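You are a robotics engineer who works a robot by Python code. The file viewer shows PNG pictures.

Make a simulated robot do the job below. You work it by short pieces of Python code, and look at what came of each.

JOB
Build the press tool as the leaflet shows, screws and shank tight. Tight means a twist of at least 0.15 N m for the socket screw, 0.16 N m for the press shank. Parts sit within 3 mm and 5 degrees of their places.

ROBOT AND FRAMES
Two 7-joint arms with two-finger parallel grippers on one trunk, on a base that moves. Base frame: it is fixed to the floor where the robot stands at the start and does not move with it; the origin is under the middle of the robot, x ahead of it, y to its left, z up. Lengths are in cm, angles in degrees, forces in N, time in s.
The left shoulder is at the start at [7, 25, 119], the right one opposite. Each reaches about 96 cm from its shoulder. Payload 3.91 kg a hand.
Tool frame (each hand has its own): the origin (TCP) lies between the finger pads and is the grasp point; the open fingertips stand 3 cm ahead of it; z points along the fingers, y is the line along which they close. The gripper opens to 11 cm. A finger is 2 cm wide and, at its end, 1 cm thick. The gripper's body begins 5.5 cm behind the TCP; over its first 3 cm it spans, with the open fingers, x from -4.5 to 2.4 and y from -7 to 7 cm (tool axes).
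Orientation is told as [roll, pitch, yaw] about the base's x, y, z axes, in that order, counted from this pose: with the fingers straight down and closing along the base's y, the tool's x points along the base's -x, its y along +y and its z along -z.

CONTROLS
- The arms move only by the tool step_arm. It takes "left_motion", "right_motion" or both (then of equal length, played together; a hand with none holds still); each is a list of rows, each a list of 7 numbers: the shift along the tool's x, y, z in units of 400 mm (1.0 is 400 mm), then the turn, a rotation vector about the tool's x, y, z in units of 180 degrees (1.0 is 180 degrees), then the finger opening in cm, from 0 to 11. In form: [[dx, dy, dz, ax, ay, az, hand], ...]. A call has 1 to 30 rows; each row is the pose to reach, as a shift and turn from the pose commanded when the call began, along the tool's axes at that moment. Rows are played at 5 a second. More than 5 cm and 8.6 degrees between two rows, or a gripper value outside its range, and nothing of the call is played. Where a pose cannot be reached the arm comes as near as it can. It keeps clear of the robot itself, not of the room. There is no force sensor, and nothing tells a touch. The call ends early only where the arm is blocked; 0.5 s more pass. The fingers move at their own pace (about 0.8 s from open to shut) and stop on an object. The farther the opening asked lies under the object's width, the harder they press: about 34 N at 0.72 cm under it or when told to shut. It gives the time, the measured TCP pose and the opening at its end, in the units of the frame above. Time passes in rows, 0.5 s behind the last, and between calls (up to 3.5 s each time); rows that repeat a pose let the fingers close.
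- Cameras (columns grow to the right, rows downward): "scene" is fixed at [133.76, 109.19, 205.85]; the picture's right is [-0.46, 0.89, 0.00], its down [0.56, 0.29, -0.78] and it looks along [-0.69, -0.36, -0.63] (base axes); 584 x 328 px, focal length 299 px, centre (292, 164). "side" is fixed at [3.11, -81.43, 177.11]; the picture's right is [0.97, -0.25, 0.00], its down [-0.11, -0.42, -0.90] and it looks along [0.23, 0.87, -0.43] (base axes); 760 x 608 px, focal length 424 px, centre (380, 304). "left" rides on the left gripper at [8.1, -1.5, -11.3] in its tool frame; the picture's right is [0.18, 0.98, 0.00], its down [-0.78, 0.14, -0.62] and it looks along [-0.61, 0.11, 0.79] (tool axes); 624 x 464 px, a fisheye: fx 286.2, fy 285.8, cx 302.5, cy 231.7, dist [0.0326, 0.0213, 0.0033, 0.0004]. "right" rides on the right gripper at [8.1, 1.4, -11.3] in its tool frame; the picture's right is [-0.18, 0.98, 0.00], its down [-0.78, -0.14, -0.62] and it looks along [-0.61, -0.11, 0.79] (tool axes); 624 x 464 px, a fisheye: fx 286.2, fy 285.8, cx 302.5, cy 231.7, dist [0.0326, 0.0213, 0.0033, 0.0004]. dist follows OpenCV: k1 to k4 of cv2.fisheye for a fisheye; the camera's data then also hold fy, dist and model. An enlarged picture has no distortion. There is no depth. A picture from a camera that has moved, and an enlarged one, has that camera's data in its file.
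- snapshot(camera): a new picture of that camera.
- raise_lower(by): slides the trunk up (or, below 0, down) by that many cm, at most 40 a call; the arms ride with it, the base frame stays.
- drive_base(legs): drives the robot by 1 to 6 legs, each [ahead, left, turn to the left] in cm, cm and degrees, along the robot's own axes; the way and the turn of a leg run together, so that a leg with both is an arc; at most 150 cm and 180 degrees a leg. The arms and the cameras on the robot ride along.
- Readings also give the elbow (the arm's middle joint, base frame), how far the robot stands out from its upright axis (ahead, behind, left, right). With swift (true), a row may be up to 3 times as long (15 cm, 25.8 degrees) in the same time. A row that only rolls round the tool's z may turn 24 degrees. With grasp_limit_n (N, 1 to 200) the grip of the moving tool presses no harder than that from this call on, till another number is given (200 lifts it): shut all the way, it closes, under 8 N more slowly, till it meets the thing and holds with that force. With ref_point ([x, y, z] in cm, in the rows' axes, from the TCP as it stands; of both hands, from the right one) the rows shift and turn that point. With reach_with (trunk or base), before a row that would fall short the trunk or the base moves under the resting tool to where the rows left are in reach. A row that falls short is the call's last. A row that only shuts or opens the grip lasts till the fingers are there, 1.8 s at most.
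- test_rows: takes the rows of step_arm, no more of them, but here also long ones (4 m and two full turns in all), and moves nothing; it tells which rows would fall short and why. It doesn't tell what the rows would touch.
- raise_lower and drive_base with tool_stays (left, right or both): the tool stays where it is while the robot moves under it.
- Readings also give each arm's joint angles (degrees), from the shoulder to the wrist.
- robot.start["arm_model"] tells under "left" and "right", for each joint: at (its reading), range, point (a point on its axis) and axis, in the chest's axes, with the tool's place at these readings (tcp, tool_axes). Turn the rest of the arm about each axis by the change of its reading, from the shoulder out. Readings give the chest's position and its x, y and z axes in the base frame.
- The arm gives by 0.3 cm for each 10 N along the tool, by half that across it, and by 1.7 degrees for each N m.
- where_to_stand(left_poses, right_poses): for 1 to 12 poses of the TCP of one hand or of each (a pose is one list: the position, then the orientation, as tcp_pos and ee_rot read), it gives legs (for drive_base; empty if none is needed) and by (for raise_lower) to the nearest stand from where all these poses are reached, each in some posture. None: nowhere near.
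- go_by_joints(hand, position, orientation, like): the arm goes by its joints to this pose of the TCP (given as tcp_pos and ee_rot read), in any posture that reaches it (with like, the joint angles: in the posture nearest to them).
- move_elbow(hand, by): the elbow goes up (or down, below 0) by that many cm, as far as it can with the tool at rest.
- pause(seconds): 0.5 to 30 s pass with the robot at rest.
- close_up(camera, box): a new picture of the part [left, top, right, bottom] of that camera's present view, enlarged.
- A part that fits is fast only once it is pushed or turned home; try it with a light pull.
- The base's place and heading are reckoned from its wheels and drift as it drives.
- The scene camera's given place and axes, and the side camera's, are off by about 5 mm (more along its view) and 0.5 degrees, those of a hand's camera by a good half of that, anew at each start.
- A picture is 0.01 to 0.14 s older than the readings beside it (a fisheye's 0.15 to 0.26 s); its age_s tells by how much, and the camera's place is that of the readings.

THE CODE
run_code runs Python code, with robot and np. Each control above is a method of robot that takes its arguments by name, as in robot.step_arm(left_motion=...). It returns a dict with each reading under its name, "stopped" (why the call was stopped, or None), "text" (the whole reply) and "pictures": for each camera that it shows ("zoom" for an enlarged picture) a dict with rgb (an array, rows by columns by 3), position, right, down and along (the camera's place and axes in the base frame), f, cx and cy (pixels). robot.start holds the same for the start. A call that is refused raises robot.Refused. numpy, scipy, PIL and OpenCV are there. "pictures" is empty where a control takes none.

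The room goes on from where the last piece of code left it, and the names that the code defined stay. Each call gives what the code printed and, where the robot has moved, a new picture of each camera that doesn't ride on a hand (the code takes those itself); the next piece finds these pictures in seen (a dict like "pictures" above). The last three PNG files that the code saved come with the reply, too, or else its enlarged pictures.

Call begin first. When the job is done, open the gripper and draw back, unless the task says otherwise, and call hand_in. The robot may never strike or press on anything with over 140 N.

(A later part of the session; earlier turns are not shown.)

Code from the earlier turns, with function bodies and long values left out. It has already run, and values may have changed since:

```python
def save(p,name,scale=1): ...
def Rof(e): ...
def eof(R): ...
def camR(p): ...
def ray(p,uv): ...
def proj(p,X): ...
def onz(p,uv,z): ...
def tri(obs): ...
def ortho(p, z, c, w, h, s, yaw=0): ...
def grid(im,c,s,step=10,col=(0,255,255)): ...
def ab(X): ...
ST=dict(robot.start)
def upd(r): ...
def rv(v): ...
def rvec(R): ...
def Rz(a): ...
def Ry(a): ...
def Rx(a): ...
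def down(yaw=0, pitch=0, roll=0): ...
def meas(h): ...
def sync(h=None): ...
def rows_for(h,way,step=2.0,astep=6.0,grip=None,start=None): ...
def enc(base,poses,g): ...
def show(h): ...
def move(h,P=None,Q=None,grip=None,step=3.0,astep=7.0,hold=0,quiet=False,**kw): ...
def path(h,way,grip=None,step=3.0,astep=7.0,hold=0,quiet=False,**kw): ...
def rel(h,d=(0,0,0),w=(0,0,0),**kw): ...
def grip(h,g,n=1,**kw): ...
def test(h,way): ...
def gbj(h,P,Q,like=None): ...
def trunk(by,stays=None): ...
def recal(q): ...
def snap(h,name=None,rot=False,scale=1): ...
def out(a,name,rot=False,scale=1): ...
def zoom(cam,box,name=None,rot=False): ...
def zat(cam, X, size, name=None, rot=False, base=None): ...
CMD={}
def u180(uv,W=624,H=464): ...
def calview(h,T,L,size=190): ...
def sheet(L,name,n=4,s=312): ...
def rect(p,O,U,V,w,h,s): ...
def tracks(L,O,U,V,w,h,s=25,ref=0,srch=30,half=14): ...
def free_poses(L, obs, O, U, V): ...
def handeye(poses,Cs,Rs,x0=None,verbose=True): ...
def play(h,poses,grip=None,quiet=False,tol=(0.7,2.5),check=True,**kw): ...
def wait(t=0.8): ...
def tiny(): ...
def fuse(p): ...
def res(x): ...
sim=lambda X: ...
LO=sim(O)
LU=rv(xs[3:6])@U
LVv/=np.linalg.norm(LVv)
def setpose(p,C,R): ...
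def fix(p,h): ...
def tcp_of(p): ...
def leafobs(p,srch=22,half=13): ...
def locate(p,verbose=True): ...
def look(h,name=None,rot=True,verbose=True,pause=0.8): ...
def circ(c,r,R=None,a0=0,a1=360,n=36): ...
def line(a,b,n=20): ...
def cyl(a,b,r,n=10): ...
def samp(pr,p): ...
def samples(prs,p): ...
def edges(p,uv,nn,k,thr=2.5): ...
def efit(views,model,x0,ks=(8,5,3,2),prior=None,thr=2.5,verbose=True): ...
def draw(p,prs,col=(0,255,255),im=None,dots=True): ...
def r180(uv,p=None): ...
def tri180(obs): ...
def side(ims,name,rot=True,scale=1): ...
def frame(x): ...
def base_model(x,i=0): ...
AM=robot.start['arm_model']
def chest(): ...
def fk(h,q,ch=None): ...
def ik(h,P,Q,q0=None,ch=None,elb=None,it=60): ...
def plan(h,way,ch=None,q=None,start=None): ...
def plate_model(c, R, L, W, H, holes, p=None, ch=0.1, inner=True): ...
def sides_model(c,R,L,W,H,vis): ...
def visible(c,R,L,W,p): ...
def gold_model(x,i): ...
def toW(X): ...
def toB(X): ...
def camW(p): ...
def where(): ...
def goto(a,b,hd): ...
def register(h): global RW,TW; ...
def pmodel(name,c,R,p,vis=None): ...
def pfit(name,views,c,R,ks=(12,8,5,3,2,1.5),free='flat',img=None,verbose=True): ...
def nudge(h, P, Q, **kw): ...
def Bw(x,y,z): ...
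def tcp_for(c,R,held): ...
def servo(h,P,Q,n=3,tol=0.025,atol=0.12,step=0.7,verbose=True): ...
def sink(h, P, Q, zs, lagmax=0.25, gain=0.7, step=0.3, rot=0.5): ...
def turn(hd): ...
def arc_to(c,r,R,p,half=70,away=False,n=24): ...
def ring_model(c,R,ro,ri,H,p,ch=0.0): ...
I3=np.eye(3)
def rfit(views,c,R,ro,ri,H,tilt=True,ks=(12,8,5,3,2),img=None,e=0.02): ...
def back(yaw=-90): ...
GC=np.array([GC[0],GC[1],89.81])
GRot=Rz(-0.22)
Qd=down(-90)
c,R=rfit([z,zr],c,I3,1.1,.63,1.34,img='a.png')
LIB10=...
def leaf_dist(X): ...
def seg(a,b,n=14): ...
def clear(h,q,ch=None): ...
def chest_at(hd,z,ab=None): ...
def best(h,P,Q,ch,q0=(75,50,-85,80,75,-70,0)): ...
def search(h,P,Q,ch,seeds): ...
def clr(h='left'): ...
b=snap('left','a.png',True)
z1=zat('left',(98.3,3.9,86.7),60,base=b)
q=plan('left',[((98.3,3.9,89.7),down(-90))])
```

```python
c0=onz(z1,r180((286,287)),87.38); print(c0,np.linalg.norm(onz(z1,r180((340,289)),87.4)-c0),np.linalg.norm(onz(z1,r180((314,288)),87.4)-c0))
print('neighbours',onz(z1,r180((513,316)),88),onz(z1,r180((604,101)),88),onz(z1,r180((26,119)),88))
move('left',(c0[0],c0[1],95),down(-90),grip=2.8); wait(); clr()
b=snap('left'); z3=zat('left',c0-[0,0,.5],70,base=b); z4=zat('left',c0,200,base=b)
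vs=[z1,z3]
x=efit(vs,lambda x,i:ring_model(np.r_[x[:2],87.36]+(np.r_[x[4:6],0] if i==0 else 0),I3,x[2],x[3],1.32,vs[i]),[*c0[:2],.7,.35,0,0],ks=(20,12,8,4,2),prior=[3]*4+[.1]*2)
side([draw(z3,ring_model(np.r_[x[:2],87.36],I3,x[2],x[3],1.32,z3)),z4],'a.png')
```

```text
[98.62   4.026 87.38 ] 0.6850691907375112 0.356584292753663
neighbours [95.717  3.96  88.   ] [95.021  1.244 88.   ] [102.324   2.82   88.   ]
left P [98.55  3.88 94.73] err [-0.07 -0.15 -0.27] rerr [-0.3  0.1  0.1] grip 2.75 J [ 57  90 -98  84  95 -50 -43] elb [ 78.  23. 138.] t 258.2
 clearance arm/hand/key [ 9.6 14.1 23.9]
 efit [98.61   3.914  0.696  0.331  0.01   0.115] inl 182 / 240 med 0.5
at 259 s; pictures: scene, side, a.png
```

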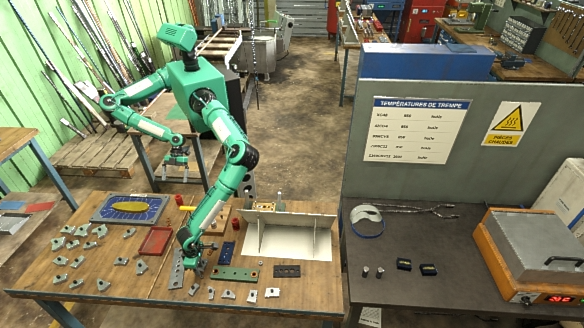

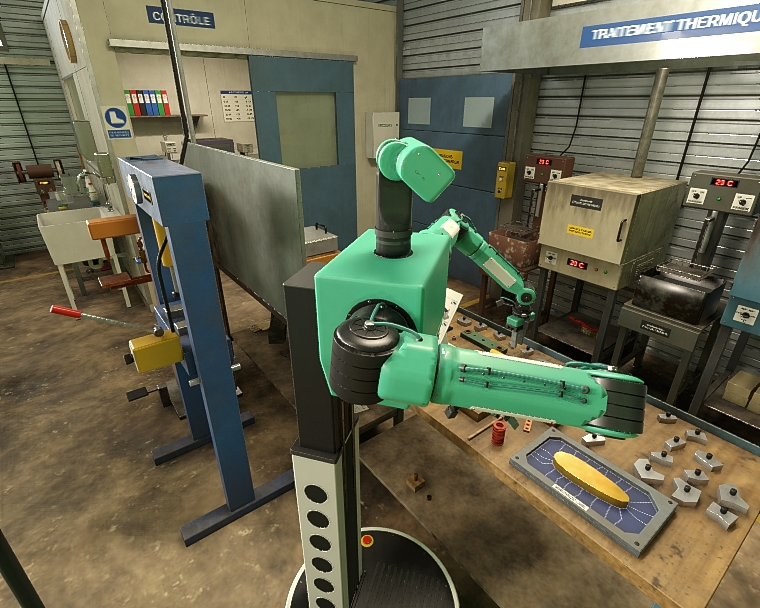

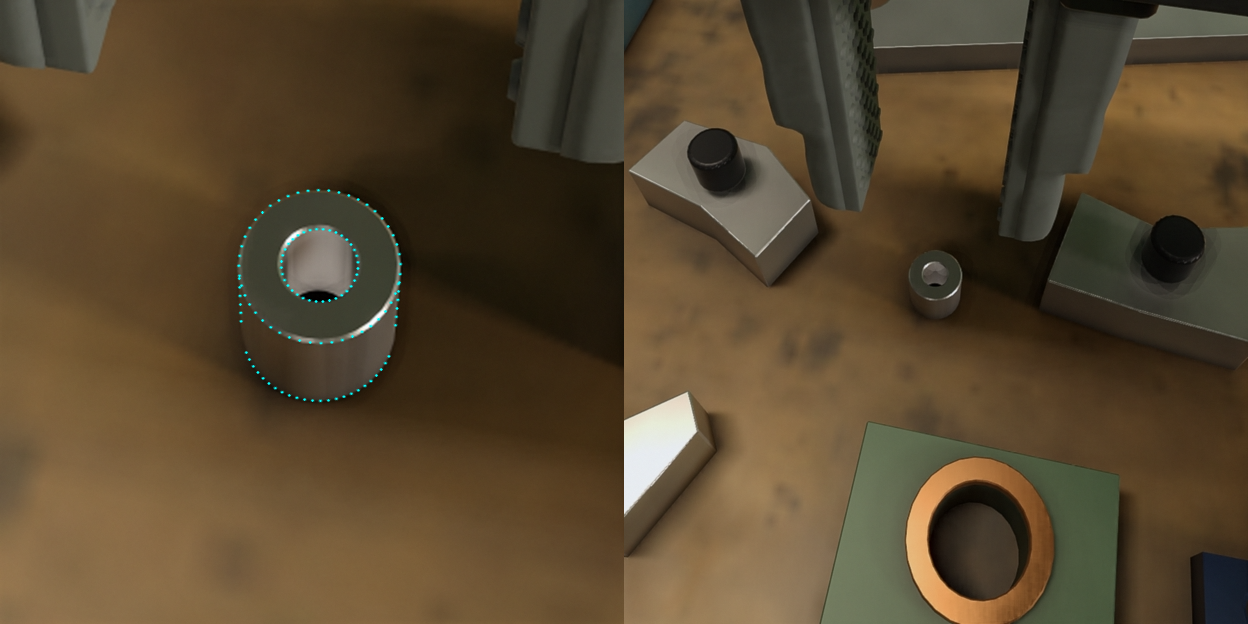

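```python
def ring_xy(p,c,ro,ri,H,ks=(16,10,6,3,2)):
    x=efit([p],lambda x,i:ring_model(np.r_[x,c[2]],I3,ro,ri,H,p),c[:2],ks=ks,prior=[1,1]); return np.r_[x,c[2]]
def pick_ring(c,ro,ri,H,depth,Q,op,zs=70):
    Pg=np.array([c[0],c[1],c[2]-depth+3])
    nudge('left',Pg+[0,0,depth+0.6],Q,step=1.5,grip=op,quiet=True); wait()
    b=snap('left'); z=zat('left',c-[0,0,H/2],zs,base=b); c=ring_xy(z,c,ro,ri,H); P0,Q0=tcp_of(b)
    Pg=np.array([c[0],c[1],c[2]-depth+3]); print(' to go',(Pg-P0).round(2))
    move('left',CMD['left'][0]+Pg-P0,step=0.5,quiet=True); wait(0.5)
    grip('left',0); rel('left',(0,0,3),step=0.8,quiet=True); wait()
    b=snap('left'); P,Q=tcp_of(b); z2=zat('left',P+Q@[0,0,3-depth+H/2],zs,base=b)
    c,R=rfit([z2],P+Q@[0,0.04,3-depth],I3,ro,ri,H,tilt=False); print(' held',Q.T@(c-P))
    side([draw(z2,ring_model(c,R,ro,ri,H,z2))],'b.png',scale=0.6)
    return (Q.T@(c-P),Q.T@R)
HELD=pick_ring(np.r_[x[:2],87.36],0.7,0.33,1.32,0.72,down(-90),2.4)
clr()
```

```text
efit [98.559  3.961] inl 106 / 120 med 0.28
 to go [ 0.    0.   -1.43]
left P [98.64  3.93 89.7 ] err [ 0.   -0.21 -0.07] rerr [-0.2  0.   0.1] grip 1.27 J [  53   85 -100   79   97  -43  -45] elb [ 79.  21. 136.] t 262.7
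 efit [ 0.018 -0.086 -0.074  0.     0.   ] inl 85 / 120 med 0.31
 held [-0.085  0.058  2.354]
 clearance arm/hand/key [ 8.7 14.8 23. ]
at 265 s; pictures: scene, side, b.png
```

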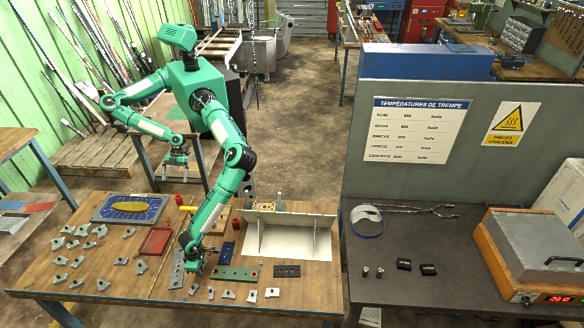

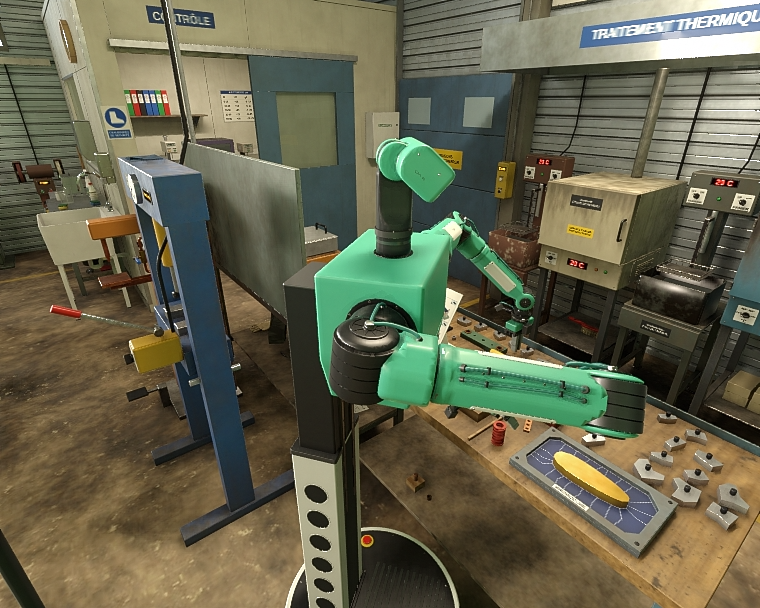

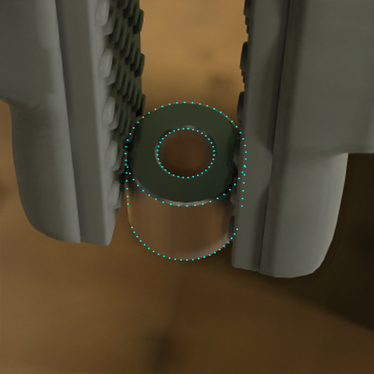

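```python
def stereo_ring(ro,ri,H,at,tilt=True,zl=80,zr_=45):
    global HELD
    move('left',at,down(-90),step=2,quiet=True)
    bl=look('left',verbose=False); br=look('right',pause=0,verbose=False); P0,Q0=tcp_of(bl)
    c=P0+Q0@HELD[0]; z=zat('left',c-[0,0,H/2],zl,base=bl); zr=zat('right',c-[0,0,H/2],zr_,base=br)
    c,R=rfit([z,zr],c,I3,ro,ri,H,tilt=tilt); HELD=(Q0.T@(c-P0),Q0.T@R); print(' held',HELD[0],rvec(R))
    side([draw(p,ring_model(c,R,ro,ri,H,p)) for p in (z,zr)],'b.png',scale=0.7)
back()
stereo_ring(0.7,0.33,1.32,(58.9,25.0,98))
hole=GC+GRot@[0,2.5,0]
P=hole+[0,0,1.4+0.35]-Qd@HELD[0]
move('left',P+[0,0,1],Qd,step=1,quiet=True); bl=servo('left',P,Qd,atol=0.4,tol=0.03)
```

```text
base at [19.385 -8.006] -1.8969869773139791
 located left 270 marks, px 0.03 shift [ 0.21 -0.13 -0.08 -0.01  0.04  0.12]
registered [ 0.22 -0.13 -0.07] [ 0.    0.   -0.07]
left P [ 59.17  25.27 112.09] err [-0.06  0.11  0.09] rerr [ 0.3  0.1 -0.3] grip 1.27 J [ 66  79 -78 135  78 -85 -32] elb [ 38.  55. 135.] t 275.2
 efit [-0.011  0.054  0.105 -0.024 -0.083] inl 132 / 240 med 0.38
 held [-0.031  0.046  2.25 ] [-0.024 -0.083  0.   ]
  servo err [ 0.191 -0.169 -0.928] [-0.34 -0.09  0.28]
  servo err [-0.058  0.054 -0.04 ] [ 0.24 -0.15 -0.19]
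  servo err [ 0.049 -0.     0.072] [-0.24  0.27 -0.21]
  servo err [-0.065  0.031 -0.009] [ 0.24 -0.2   0.13]
at 285 s; pictures: scene, side, b.png
```

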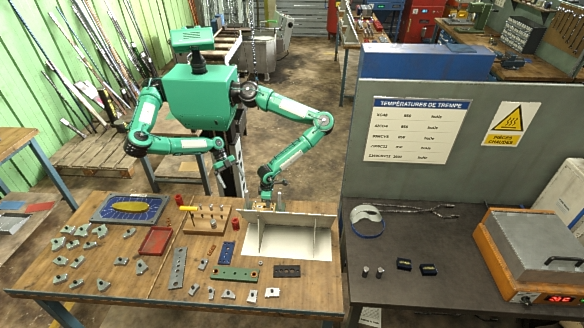

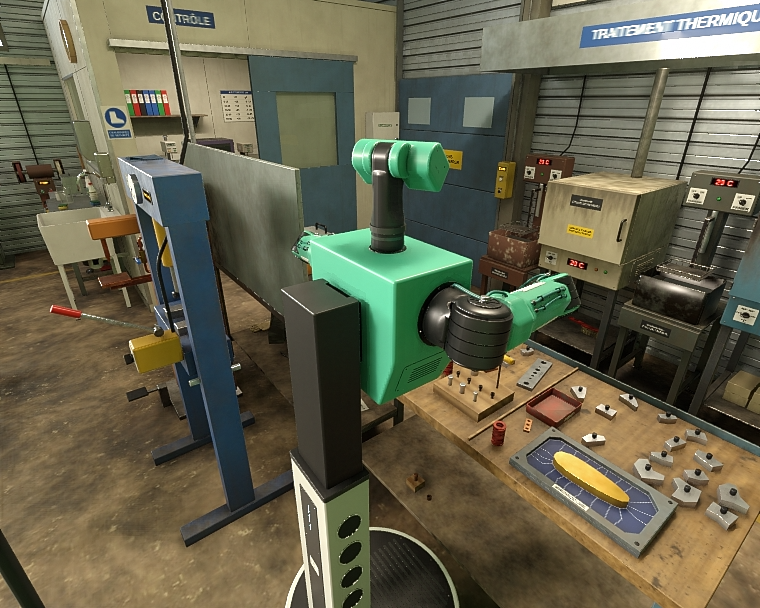

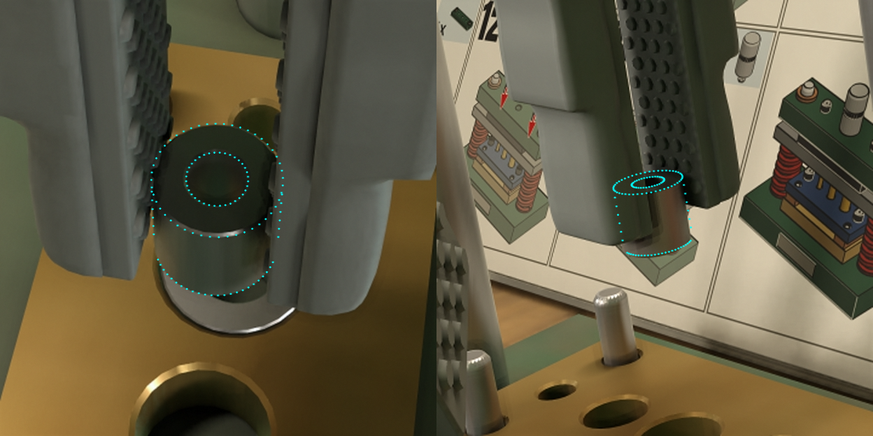

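```python
LIB11=r'''
def servo(h,P,Q,n=4,tol=0.03,atol=0.33,up=0.7,verbose=True):
    # always end on a downward stroke, so that the joints' play lies the same way
    for i in range(n+1):
        b=look(h,verbose=False,pause=0.6); P0,Q0=tcp_of(b); e=np.array(P)-P0; w=rvec(Q@Q0.T)
        if verbose: print('  servo err',e.round(3),w.round(2))
        if (abs(e[:2]).max()<tol and abs(e[2])<0.08 and abs(w).max()<atol) or i==n: break
        w=np.where(abs(w)>atol*0.8,w*0.7,0); t=CMD[h][0]+e*np.where(abs(e)>0.15,1,0.8); R=rv(w)@CMD[h][1]
        if e[2]<-up: path(h,[(t+[0,0,-e[2]*0.8],R),(t,R)],step=0.7,quiet=True)
        else: path(h,[(t+[0,0,up],R),(t,R)],step=0.5,quiet=True)
    return b
def sink(h,P,Q,zs,lagmax=0.25,gain=0.5,step=0.3,dead=0.02):
    b=look(h,verbose=False,pause=0.5); P0,Q0=tcp_of(b); off=CMD[h][0][2]-P0[2]
    for z in zs:
        e=np.array(P)-P0; e=np.clip(np.where(abs(e)>dead,e*gain,0),-0.04,0.04)
        t=CMD[h][0]+e; t[2]=z+off
        move(h,t,step=step,quiet=True)
        b=look(h,verbose=False,pause=0.5); P0,Q0=tcp_of(b)
        print('  z %.2f lag %.2f xy'%(z,P0[2]-z),(P0-P)[:2].round(3),'rot',rvec(Q0@Q.T).round(2),'grip',ST[h+'_grip_width'])
        if P0[2]-z>lagmax: print('  lagging: stop'); break
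    return b
def both(X,sl,sr,name='a.png',scale=0.8):
    bl=look('left',verbose=False,pause=0.5); br=look('right',pause=0,verbose=False)
    z=zat('left',X,sl,base=bl); zr=zat('right',X,sr,base=br); side([z,zr],name,scale=scale); return z,zr
'''
exec(LIB11); open('lib11.py','w').write(LIB11)
bl=servo('left',P,Qd)
bl=sink('left',P,Qd,[P[2]-0.3,P[2]-0.55,92.92])
both(hole+[0,0,.5],110,55);
```

```text
servo err [-0.067  0.031 -0.009] [ 0.24 -0.2   0.13]
  servo err [-0.038 -0.015 -0.082] [ 0.25 -0.2   0.12]
  servo err [-0.004  0.019  0.096] [ 0.23 -0.18  0.1 ]
  servo err [ 0.035 -0.034 -0.073] [ 0.23 -0.18  0.11]
  servo err [ 0.031  0.007 -0.041] [ 0.23 -0.2   0.13]
  z 93.51 lag 0.02 xy [ 0.101 -0.04 ] rot [-0.24  0.17 -0.12] grip 1.27
  z 93.26 lag -0.02 xy [0.02  0.044] rot [-0.23  0.19 -0.13] grip 1.27
  z 92.92 lag 0.03 xy [0.034 0.046] rot [-0.24  0.17 -0.16] grip 1.27
at 297 s; pictures: scene, side, a.png
```

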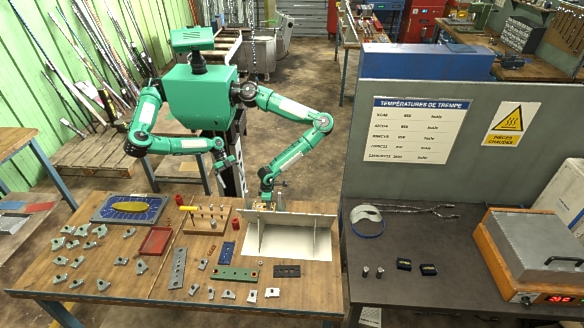

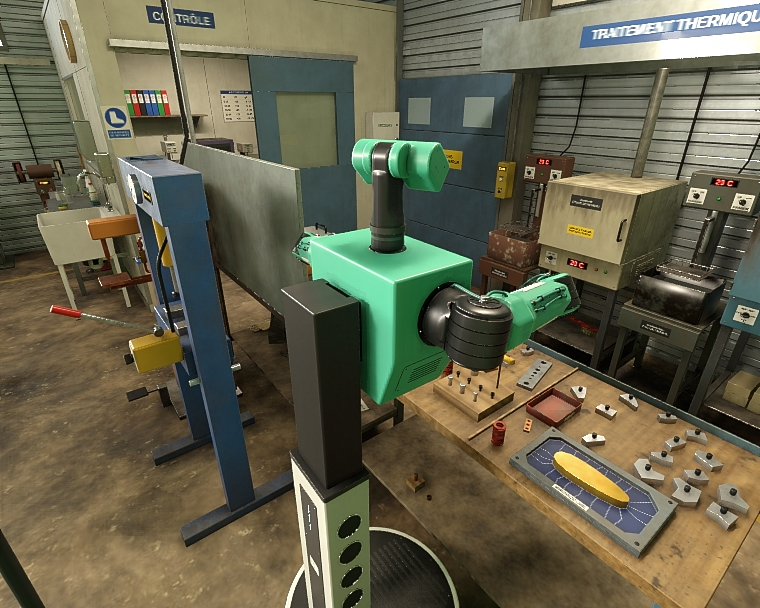

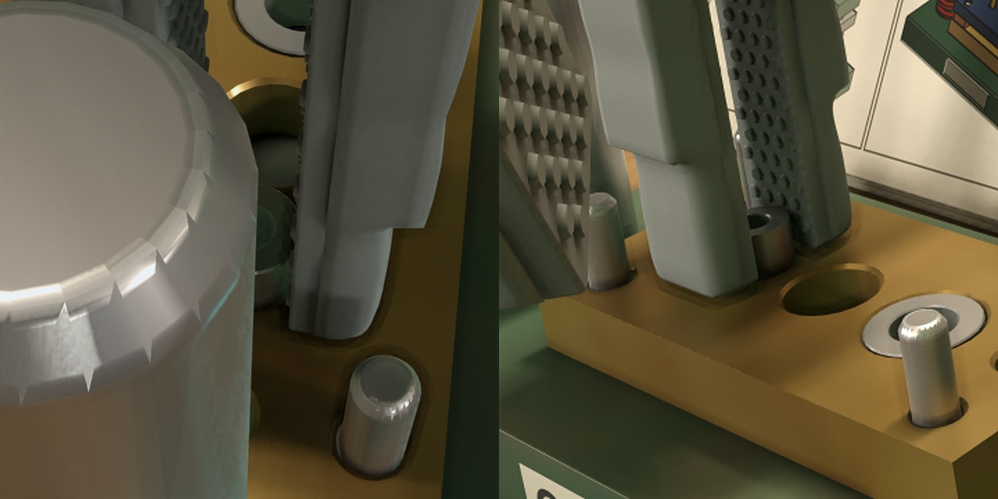

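```python
grip('left',2.6); rel('left',(0,0,3),step=1,quiet=True); rel('left',(0,-2.5,4),quiet=True)
both(GC,150,80)
move('left',(58.9,25,110),quiet=True); move('left',(60,22,124),down(-90),quiet=True)
turn(-60); (a0,b0),hd=where(); goto(20.5,12,hd); show('left'); show('right')
```

```text
left P [59.04 27.75 92.91] err [ 0.08  0.09 -0.02] rerr [-0.1  0.2  0. ] grip 2.59 J [ 49  73 -90 120  58 -64 -34] elb [ 39.  54. 130.] t 297.8
base at [20.057 -8.187] -59.06875985611859
base at [20.101 11.772] -59.46875985611859
left P [ 67.26  -5.93 124.15] err [ 0.04 -0.03  0.01] rerr [0.  0.1 0. ] grip 2.59 J [  81   73  -70  136   96 -100  -25] elb [ 84.  26. 137.] t 310.4
right P [ 49.82  -5.49 101.93] err [-0.02  0.03 -0.01] rerr [-0. -0. -0.] grip 11.0 J [  83  -10 -124  121 -154   71  -76] elb [ 29. -36. 132.] t 310.4
at 310 s; pictures: scene, side, a.png
```

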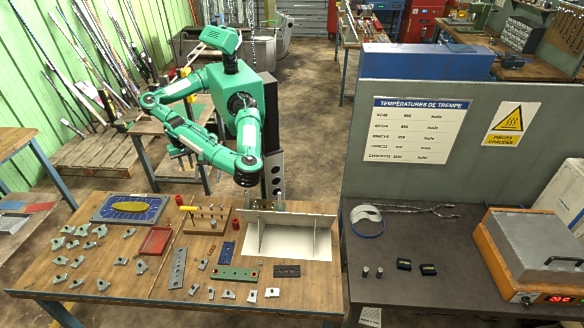

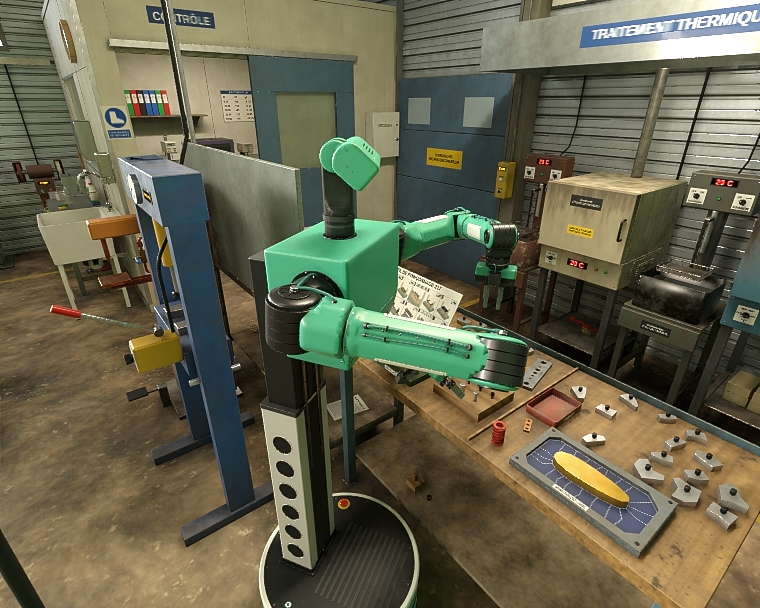

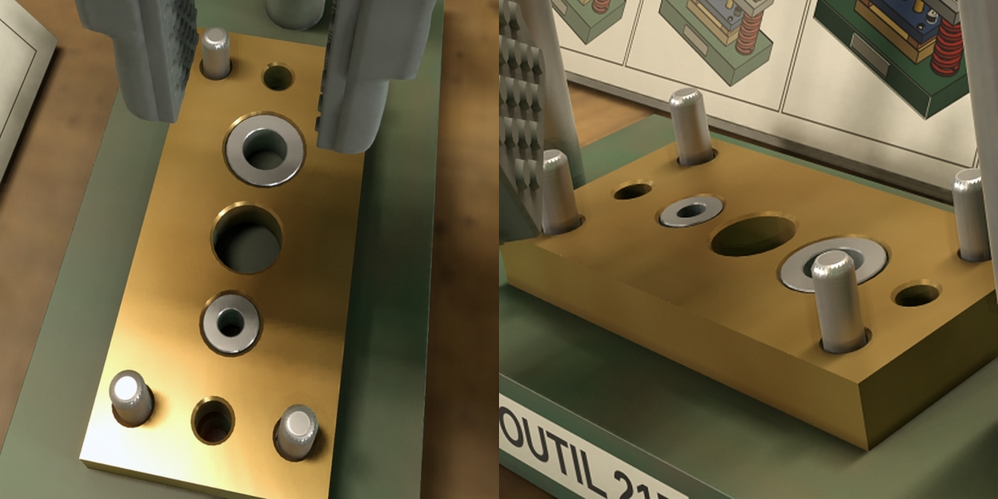

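```python
q=plan('left',[((76,14,126),down(-30)),((94,26,126),down(0)),((98,28,112),down(0,20)),((90.6,28.2,89.6),down(0,20))]); print(clear('left',q))
move('left',(76,14,126),down(-30)); register('left')
move('left',(96,27,124),down(0,10)); clr(); wait()
b=snap('left','a.png',True)
```

```text
plan left [ 76  14 126] J [ 81 115 -70 138 101 -95  53] res 0.00 margin 5 elb [ 70.  50. 141.] wrist [ 76.  14. 145.]
 plan left [ 94  26 126] J [ 79 119 -75 106  97 -94  47] res 0.00 margin 13 elb [ 68.  52. 142.] wrist [ 94.  26. 145.]
 plan left [ 98  28 112] J [ 76 107 -94  83 108 -90  33] res 0.00 margin 23 elb [ 74.  46. 140.] wrist [104.  28. 130.]
 plan left [90.6 28.2 89.6] J [  69   94 -126   81  121  -52   27] res 0.00 margin 21 elb [ 79.  40. 138.] wrist [ 97.  28. 107.]
(4.989262262934147, 5.770923910136683, 33.42786147654669)
left P [ 75.92  13.95 125.99] err [-0.08 -0.05 -0.01] rerr [-0.3 -0.1 -0.2] grip 2.59 J [ 82 115 -70 138 102 -95  53] elb [ 69.  51. 141.] t 314.2
 located left 279 marks, px 0.03 shift [-0.12  0.24 -0.03  0.01  0.05 -0.06]
registered [-0.12  0.25 -0.03] [0.   0.   0.08]
left P [ 95.81  26.84 124.06] err [-0.19 -0.16  0.06] rerr [-0.1  0.  -0.2] grip 2.59 J [ 76 115 -76  96 102 -98  42] elb [ 70.  50. 142.] t 317.1
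 clearance arm/hand/key [24.4 21.  42.7]
at 318 s; pictures: scene, side, a.png
```

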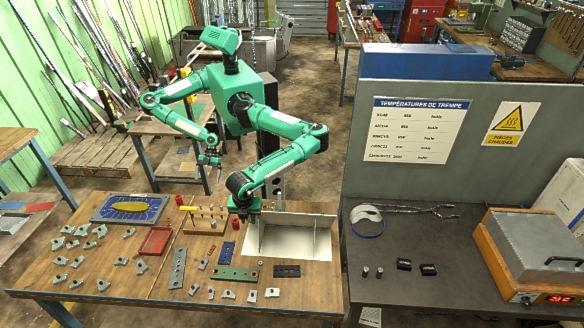

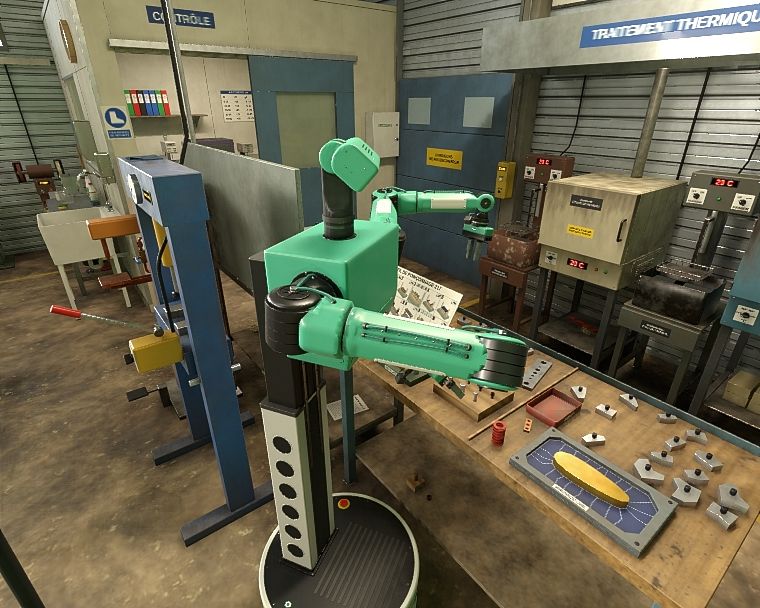

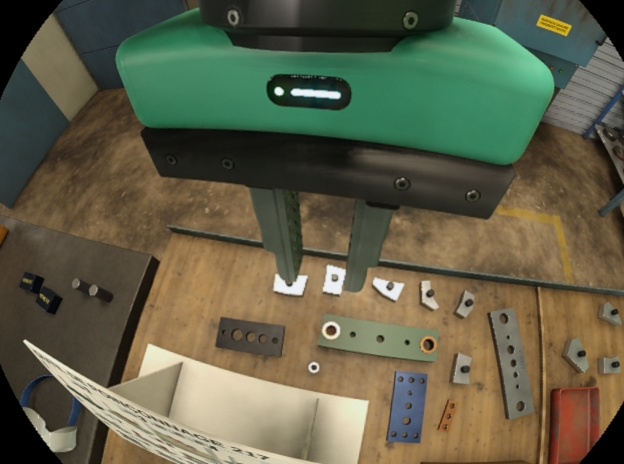

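```python
ZK1=zat('left',(93,40.3,86.5),100,base=b); ZG1=zat('left',(96,18,88),150,base=b); z1=zat('left',(89.6,28.2,86.7),55,base=b)
side([ZK1,ZG1],'a.png')
Qm=down(0,20)
move('left',(98,28.2,110),Qm); clr(); move('left',(94,28.2,99),Qm); clr(); wait()
b=snap('left'); z3=zat('left',(89.6,28.2,86.7),70,base=b); side([z1,z3],'b.png')
```

```text
left P [ 98.16  28.04 110.06] err [ 0.16 -0.16  0.06] rerr [-0.  -0.1 -0.1] grip 2.59 J [ 74 106 -95  83 109 -86  32] elb [ 74.  46. 141.] t 320.0
 clearance arm/hand/key [17.5 14.8 42.7]
left P [93.96 28.23 99.01] err [-0.04  0.03  0.01] rerr [-0.  -0.1 -0.1] grip 2.59 J [  68  102 -108   85  113  -67   31] elb [ 76.  45. 140.] t 321.4
 clearance arm/hand/key [10.3  5.2 38.1]
at 322 s; pictures: scene, side, a.png, b.png
```

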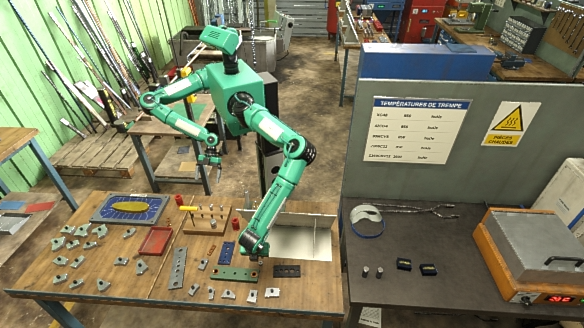

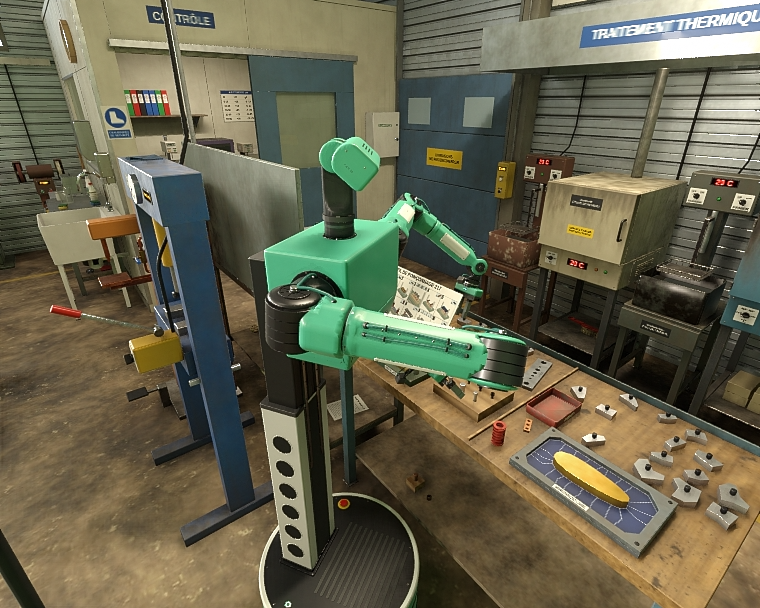

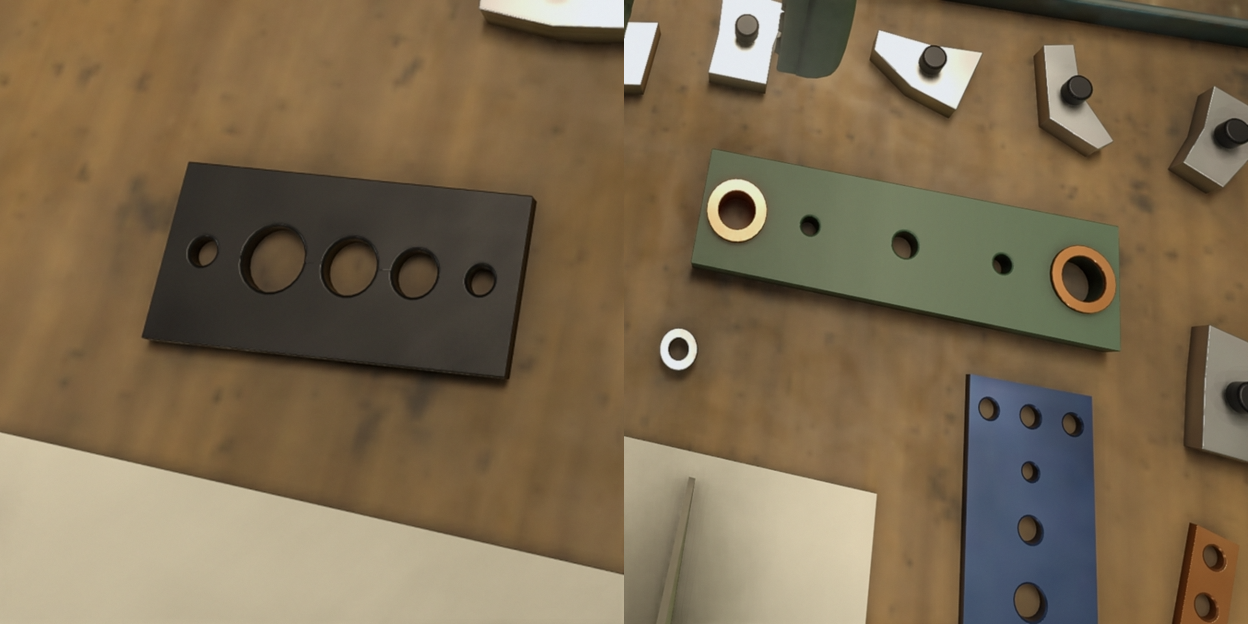

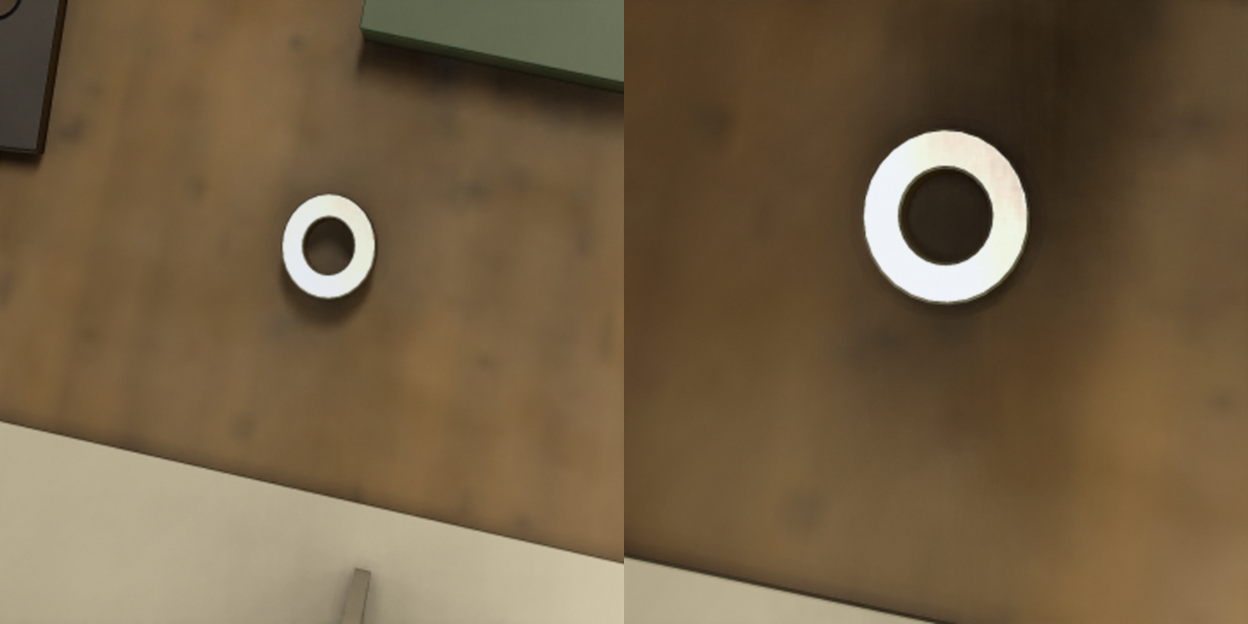

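```python
c0=onz(z3,r180((322,216)),87.4); print(c0,np.linalg.norm(onz(z3,r180((404,216)),87.4)-c0),np.linalg.norm(onz(z3,r180((369,216)),87.4)-c0), onz(z1,r180((329,246)),87.4))
ax=-Qm[:,2]; tip=np.array([c0[0]-0.05,c0[1],86.55]); Pg=tip+3*ax
nudge('left',Pg+ax*4,Qm,grip=3.4,step=1.5); clr(); wait()
b=snap('left'); z=zat('left',c0,70,base=b); 
x=efit([z],lambda x,i:[circ([x[0],x[1],87.4],0.865),circ([x[0],x[1],87.4],0.505)],c0[:2],ks=(16,10,6,3,2)); P0,Q0=tcp_of(b)
tip=np.array([x[0]-0.05,x[1],86.55]); Pg=tip+3*ax; d=Pg-P0; print(d,d-ax*(d@ax))
path('left',[(CMD['left'][0]+d+ax*2,CMD['left'][1]),(CMD['left'][0]+d,CMD['left'][1])],step=0.7); clr(); wait(0.5)
grip('left',0); rel('left',(0,0,1.2),step=0.6,quiet=True); rel('left',ax*2,step=1); wait()
b=snap('left'); P,Q=tcp_of(b); z2=zat('left',P+Q@[0,0,2.7],100,base=b); side([z2],'a.png',scale=0.7)
```

```text
[90.427 28.194 87.4  ] 0.8745254767006068 0.5016509568625074 [90.397 28.067 87.4  ]
left P [92.68 28.   93.  ] err [-0.11 -0.19 -0.12] rerr [-0.2 -0.1 -0.3] grip 3.37 J [  64   97 -115   82  118  -58   28] elb [ 78.  42. 139.] t 323.6
 clearance arm/hand/key [ 7.3  5.7 35.5]
 efit [90.526 28.211] inl 66 / 72 med 0.27
[-1.392  0.162 -3.659] [-0.053  0.162  0.019]
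left P [91.51 28.17 89.37] err [ 0.11 -0.19 -0.09] rerr [-0.2 -0.1 -0.3] grip 3.37 J [  61   93 -118   80  122  -52   26] elb [ 79.  40. 138.] t 326.1
 clearance arm/hand/key [ 5.5  6.4 34.1]
left P [91.48 28.23 89.39] err [ 0.08 -0.13 -0.07] rerr [-0.2  0.1  0.3] grip 1.68 J [  61   93 -118   80  122  -52   26] elb [ 79.  40. 138.] t 327.2
left P [92.25 28.26 92.44] err [ 0.16 -0.1  -0.1 ] rerr [-0.1  0.   0.2] grip 1.68 J [  63   97 -114   82  119  -56   28] elb [ 78.  42. 139.] t 328.7
at 329 s; pictures: scene, side, a.png
```

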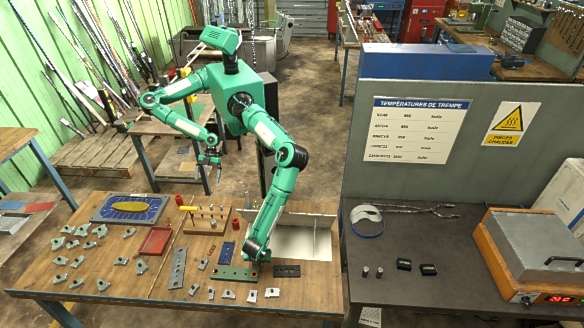

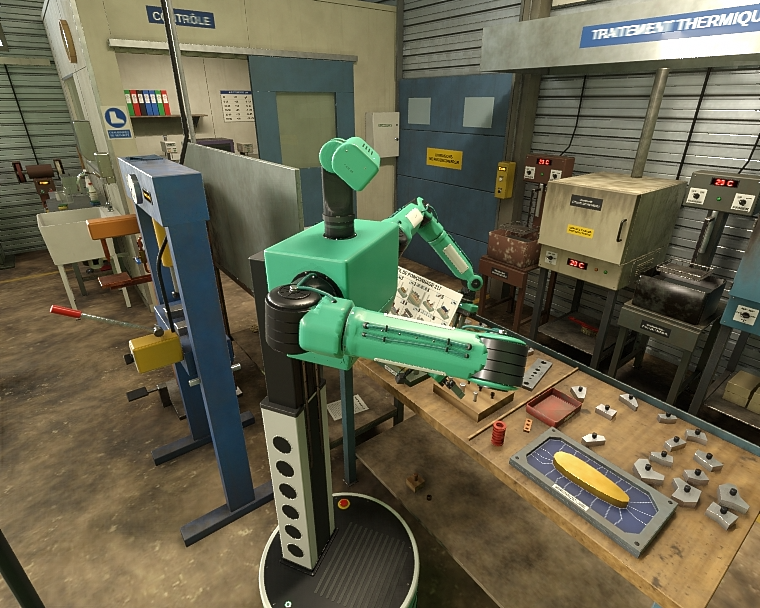

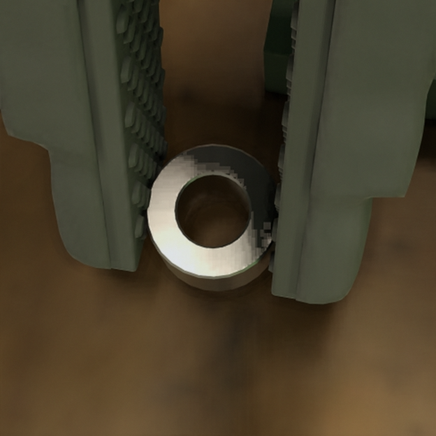

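```python
path('left',[((94.5,28.2,99),Qm),((99,28.2,111),Qm),((96,26,126),down(0,10)),((78,8,126),down(-30,5)),((69,-4,124),down(-60,5))]); clr()
goto(20.2,-8,where()[1]); turn(-0.6); show('left')
move('left',(59,30,114),down(0,15)); register('left')
Ps=np.array([56,44,86.55])+3*ax
move('left',Ps+[0,-4,18],Qm,quiet=True); move('left',Ps+[0,0,12],Qm,quiet=True); move('left',Ps+[0,0,2],Qm,step=2); clr()
bl=look('left','a.png')
```

```text
left P [ 69.16  -4.14 124.05] err [ 0.16 -0.14  0.05] rerr [-0.  -0.1 -0.2] grip 1.68 J [  82   76  -71  133  100 -102   57] elb [ 84.  28. 137.] t 335.7
 clearance arm/hand/key [18.9 25.6 34. ]
base at [20.542 -7.918] -59.58807378546062
base at [20.194 -7.868] -1.488073785460621
left P [ 59.95  24.91 124.05] err [ 0.   -0.02 -0.02] rerr [-0.1  0.   0. ] grip 1.68 J [  81   75  -71  133  100 -102   58] elb [ 41.  55. 137.] t 342.4
left P [ 58.78  29.92 113.81] err [-0.22 -0.08 -0.19] rerr [ 0.2 -0.1 -0. ] grip 1.68 J [ 70  80 -78 127  93 -96  48] elb [ 37.  56. 135.] t 343.8
 located left 57 marks, px 0.02 shift [-0.11 -0.11  0.07  0.01  0.04 -0.11]
registered [-0.11 -0.1   0.07] [0.   0.   0.11]
left P [56.99 43.96 91.31] err [-0.04 -0.04 -0.06] rerr [ 0.2 -0.2 -0. ] grip 1.68 J [ 51  79 -91  99  83 -71  23] elb [ 36.  55. 132.] t 348.7
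 clearance arm/hand/key [ 9.7  8.3 40.3]
 located left 23 marks, px 0.05 shift [ 0.    0.05  0.01  0.01 -0.   -0.12]
at 350 s; pictures: scene, side, a.png
```

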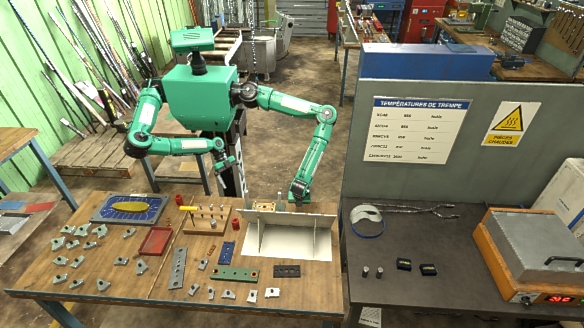

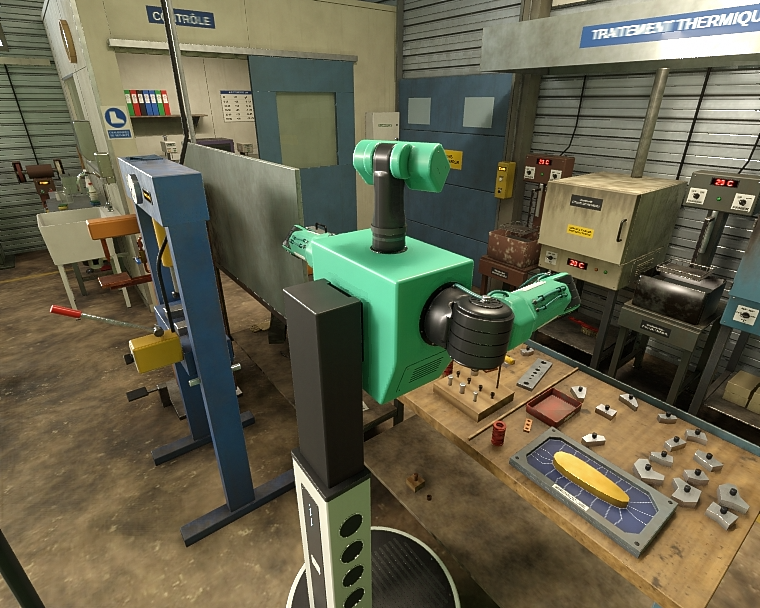

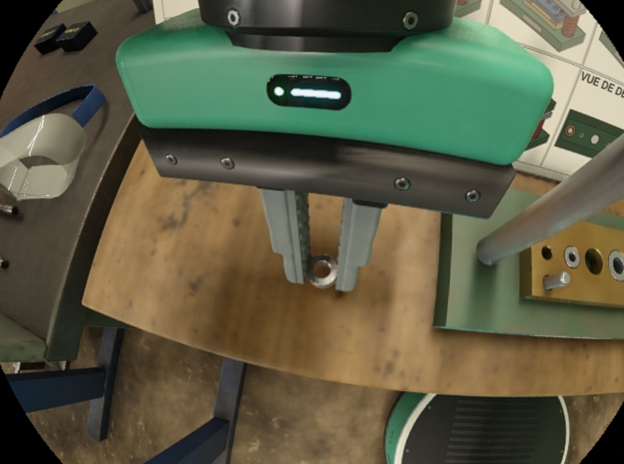

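```python
P0,Q0=tcp_of(bl); rel('left',(0,0,Ps[2]-P0[2]),step=0.5); wait(0.4)
grip('left',3.4); rel('left',ax*4,step=1.5,quiet=True); move('left',(56,44,100),down(-10),quiet=True); move('left',(56,44,98),down(-90),quiet=True); wait()
b=snap('left'); z=zat('left',(56,44,86.7),70,base=b)
c=ring_xy(z,np.array([56.03,44,87.36]),0.9,0.48,1.32,ks=(30,20,12,6,3,2)); out(draw(z,ring_model(c,I3,.9,.48,1.32,z))[::-1,::-1],'a.png',scale=0.6)
```

```text
left P [56.98 43.98 89.37] err [-0.04 -0.02 -0.1 ] rerr [ 0.1 -0.2 -0. ] grip 1.68 J [ 50  77 -91  97  83 -69  23] elb [ 37.  55. 131.] t 350.8
Traceback (most recent call last):
  File "code60", line 2, in <module>
    P0,Q0=tcp_of(bl); rel('left',(0,0,Ps[2]-P0[2]),step=0.5); wait(0.4)
                                                              ~~~~^^^^^
Refused: 0.4 is not a number from 0.5 to 30
at 351 s; pictures: scene, side
```

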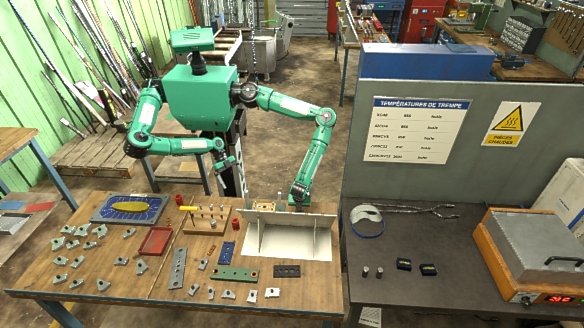

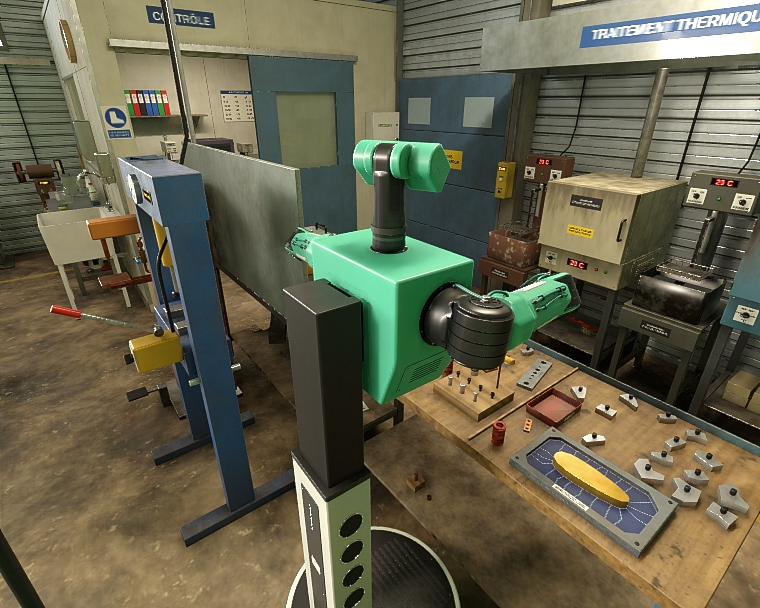

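```python
grip('left',3.4); rel('left',ax*4,step=1.5,quiet=True); move('left',(56,44,100),down(-10),quiet=True); move('left',(56,44,98),down(-90),quiet=True); wait()
b=snap('left'); z=zat('left',(56,44,86.7),70,base=b)
c=ring_xy(z,np.array([56.03,44,87.36]),0.9,0.48,1.32,ks=(30,20,12,6,3,2)); out(draw(z,ring_model(c,I3,.9,.48,1.32,z))[::-1,::-1],'a.png',scale=0.6)
```

```text
left P [57.04 44.03 89.57] err [0.01 0.03 0.1 ] rerr [ 0.1 -0.1 -0. ] grip 3.38 J [ 50  77 -91  97  83 -69  22] elb [ 37.  55. 131.] t 351.3
 efit [56.065 43.975] inl 91 / 120 med 0.4
at 358 s; pictures: scene, side, a.png
```

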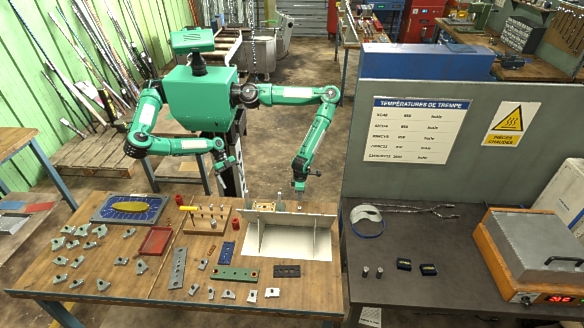

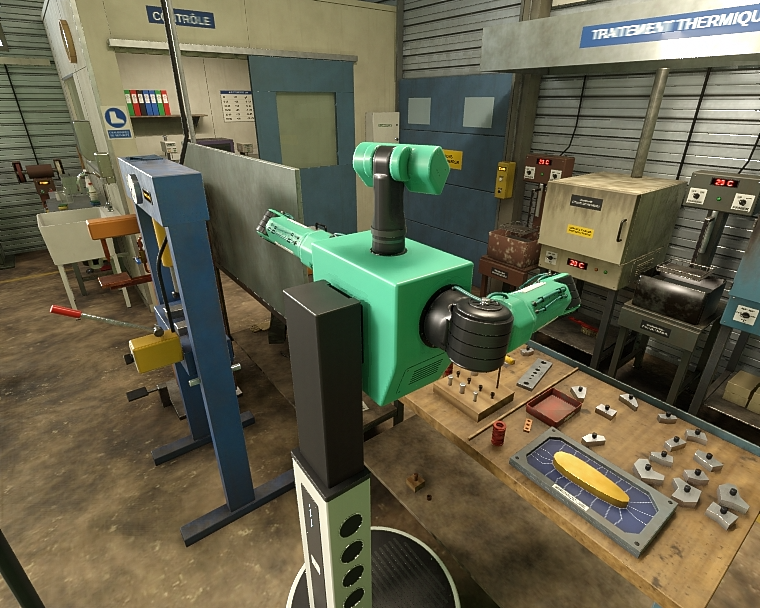

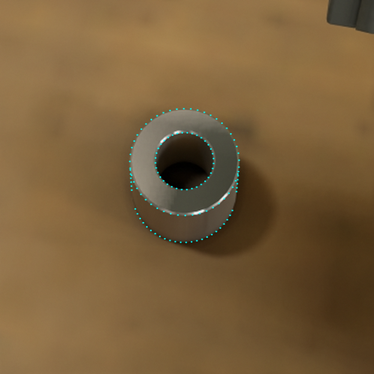

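```python
HELD=pick_ring(c,0.9,0.48,1.32,0.72,down(-90),3.4)
move('left',(56,44,108),quiet=True); move('left',(58.9,25.3,108),quiet=True)
stereo_ring(0.9,0.48,1.32,(58.9,25.5,98))
hole=GC+GRot@[0,0.3,0]
P=hole+[0,0,1.4+0.35]-Qd@HELD[0]
move('left',P+[0,0,1.5],Qd,step=1,quiet=True); bl=servo('left',P,Qd,tol=0.04)
bl=sink('left',P,Qd,[P[2]-0.3,P[2]-0.55,92.92])
both(hole+[0,0,.5],110,55,scale=0.7);
```

```text
efit [56.033 43.929] inl 101 / 120 med 0.3
 to go [ 0.08  0.12 -1.36]
left P [56.1  44.04 89.53] err [-0.06 -0.02 -0.08] rerr [0.2 0.1 0. ] grip 1.72 J [ 44  85 -91 107  68 -47 -58] elb [ 33.  57. 134.] t 362.2
 efit [0.009 0.042 0.161 0.    0.   ] inl 17 / 120 med 0.91
 held [0.043 0.049 2.119]
 efit [-0.006 -0.151 -0.022  0.277  0.618] inl 130 / 240 med 0.51
 held [-0.108  0.043  2.141] [0.277 0.618 0.   ]
  servo err [ 0.091 -0.04  -1.431] [-0.11 -0.16  0.08]
  servo err [-0.063  0.067  0.026] [-0.1  -0.15  0.08]
  servo err [ 0.044 -0.01   0.085] [-0.11 -0.15  0.06]
  servo err [ 0.001  0.02  -0.075] [-0.09 -0.16  0.09]
  z 93.40 lag -0.03 xy [0.004 0.011] rot [ 0.1   0.12 -0.08] grip 1.72
  z 93.15 lag -0.05 xy [ 0.027 -0.004] rot [ 0.11  0.13 -0.07] grip 1.72
  z 92.92 lag -0.06 xy [-0.021 -0.014] rot [ 0.12  0.06 -0.07] grip 1.72
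at 381 s; pictures: scene, side, b.png, a.png
```

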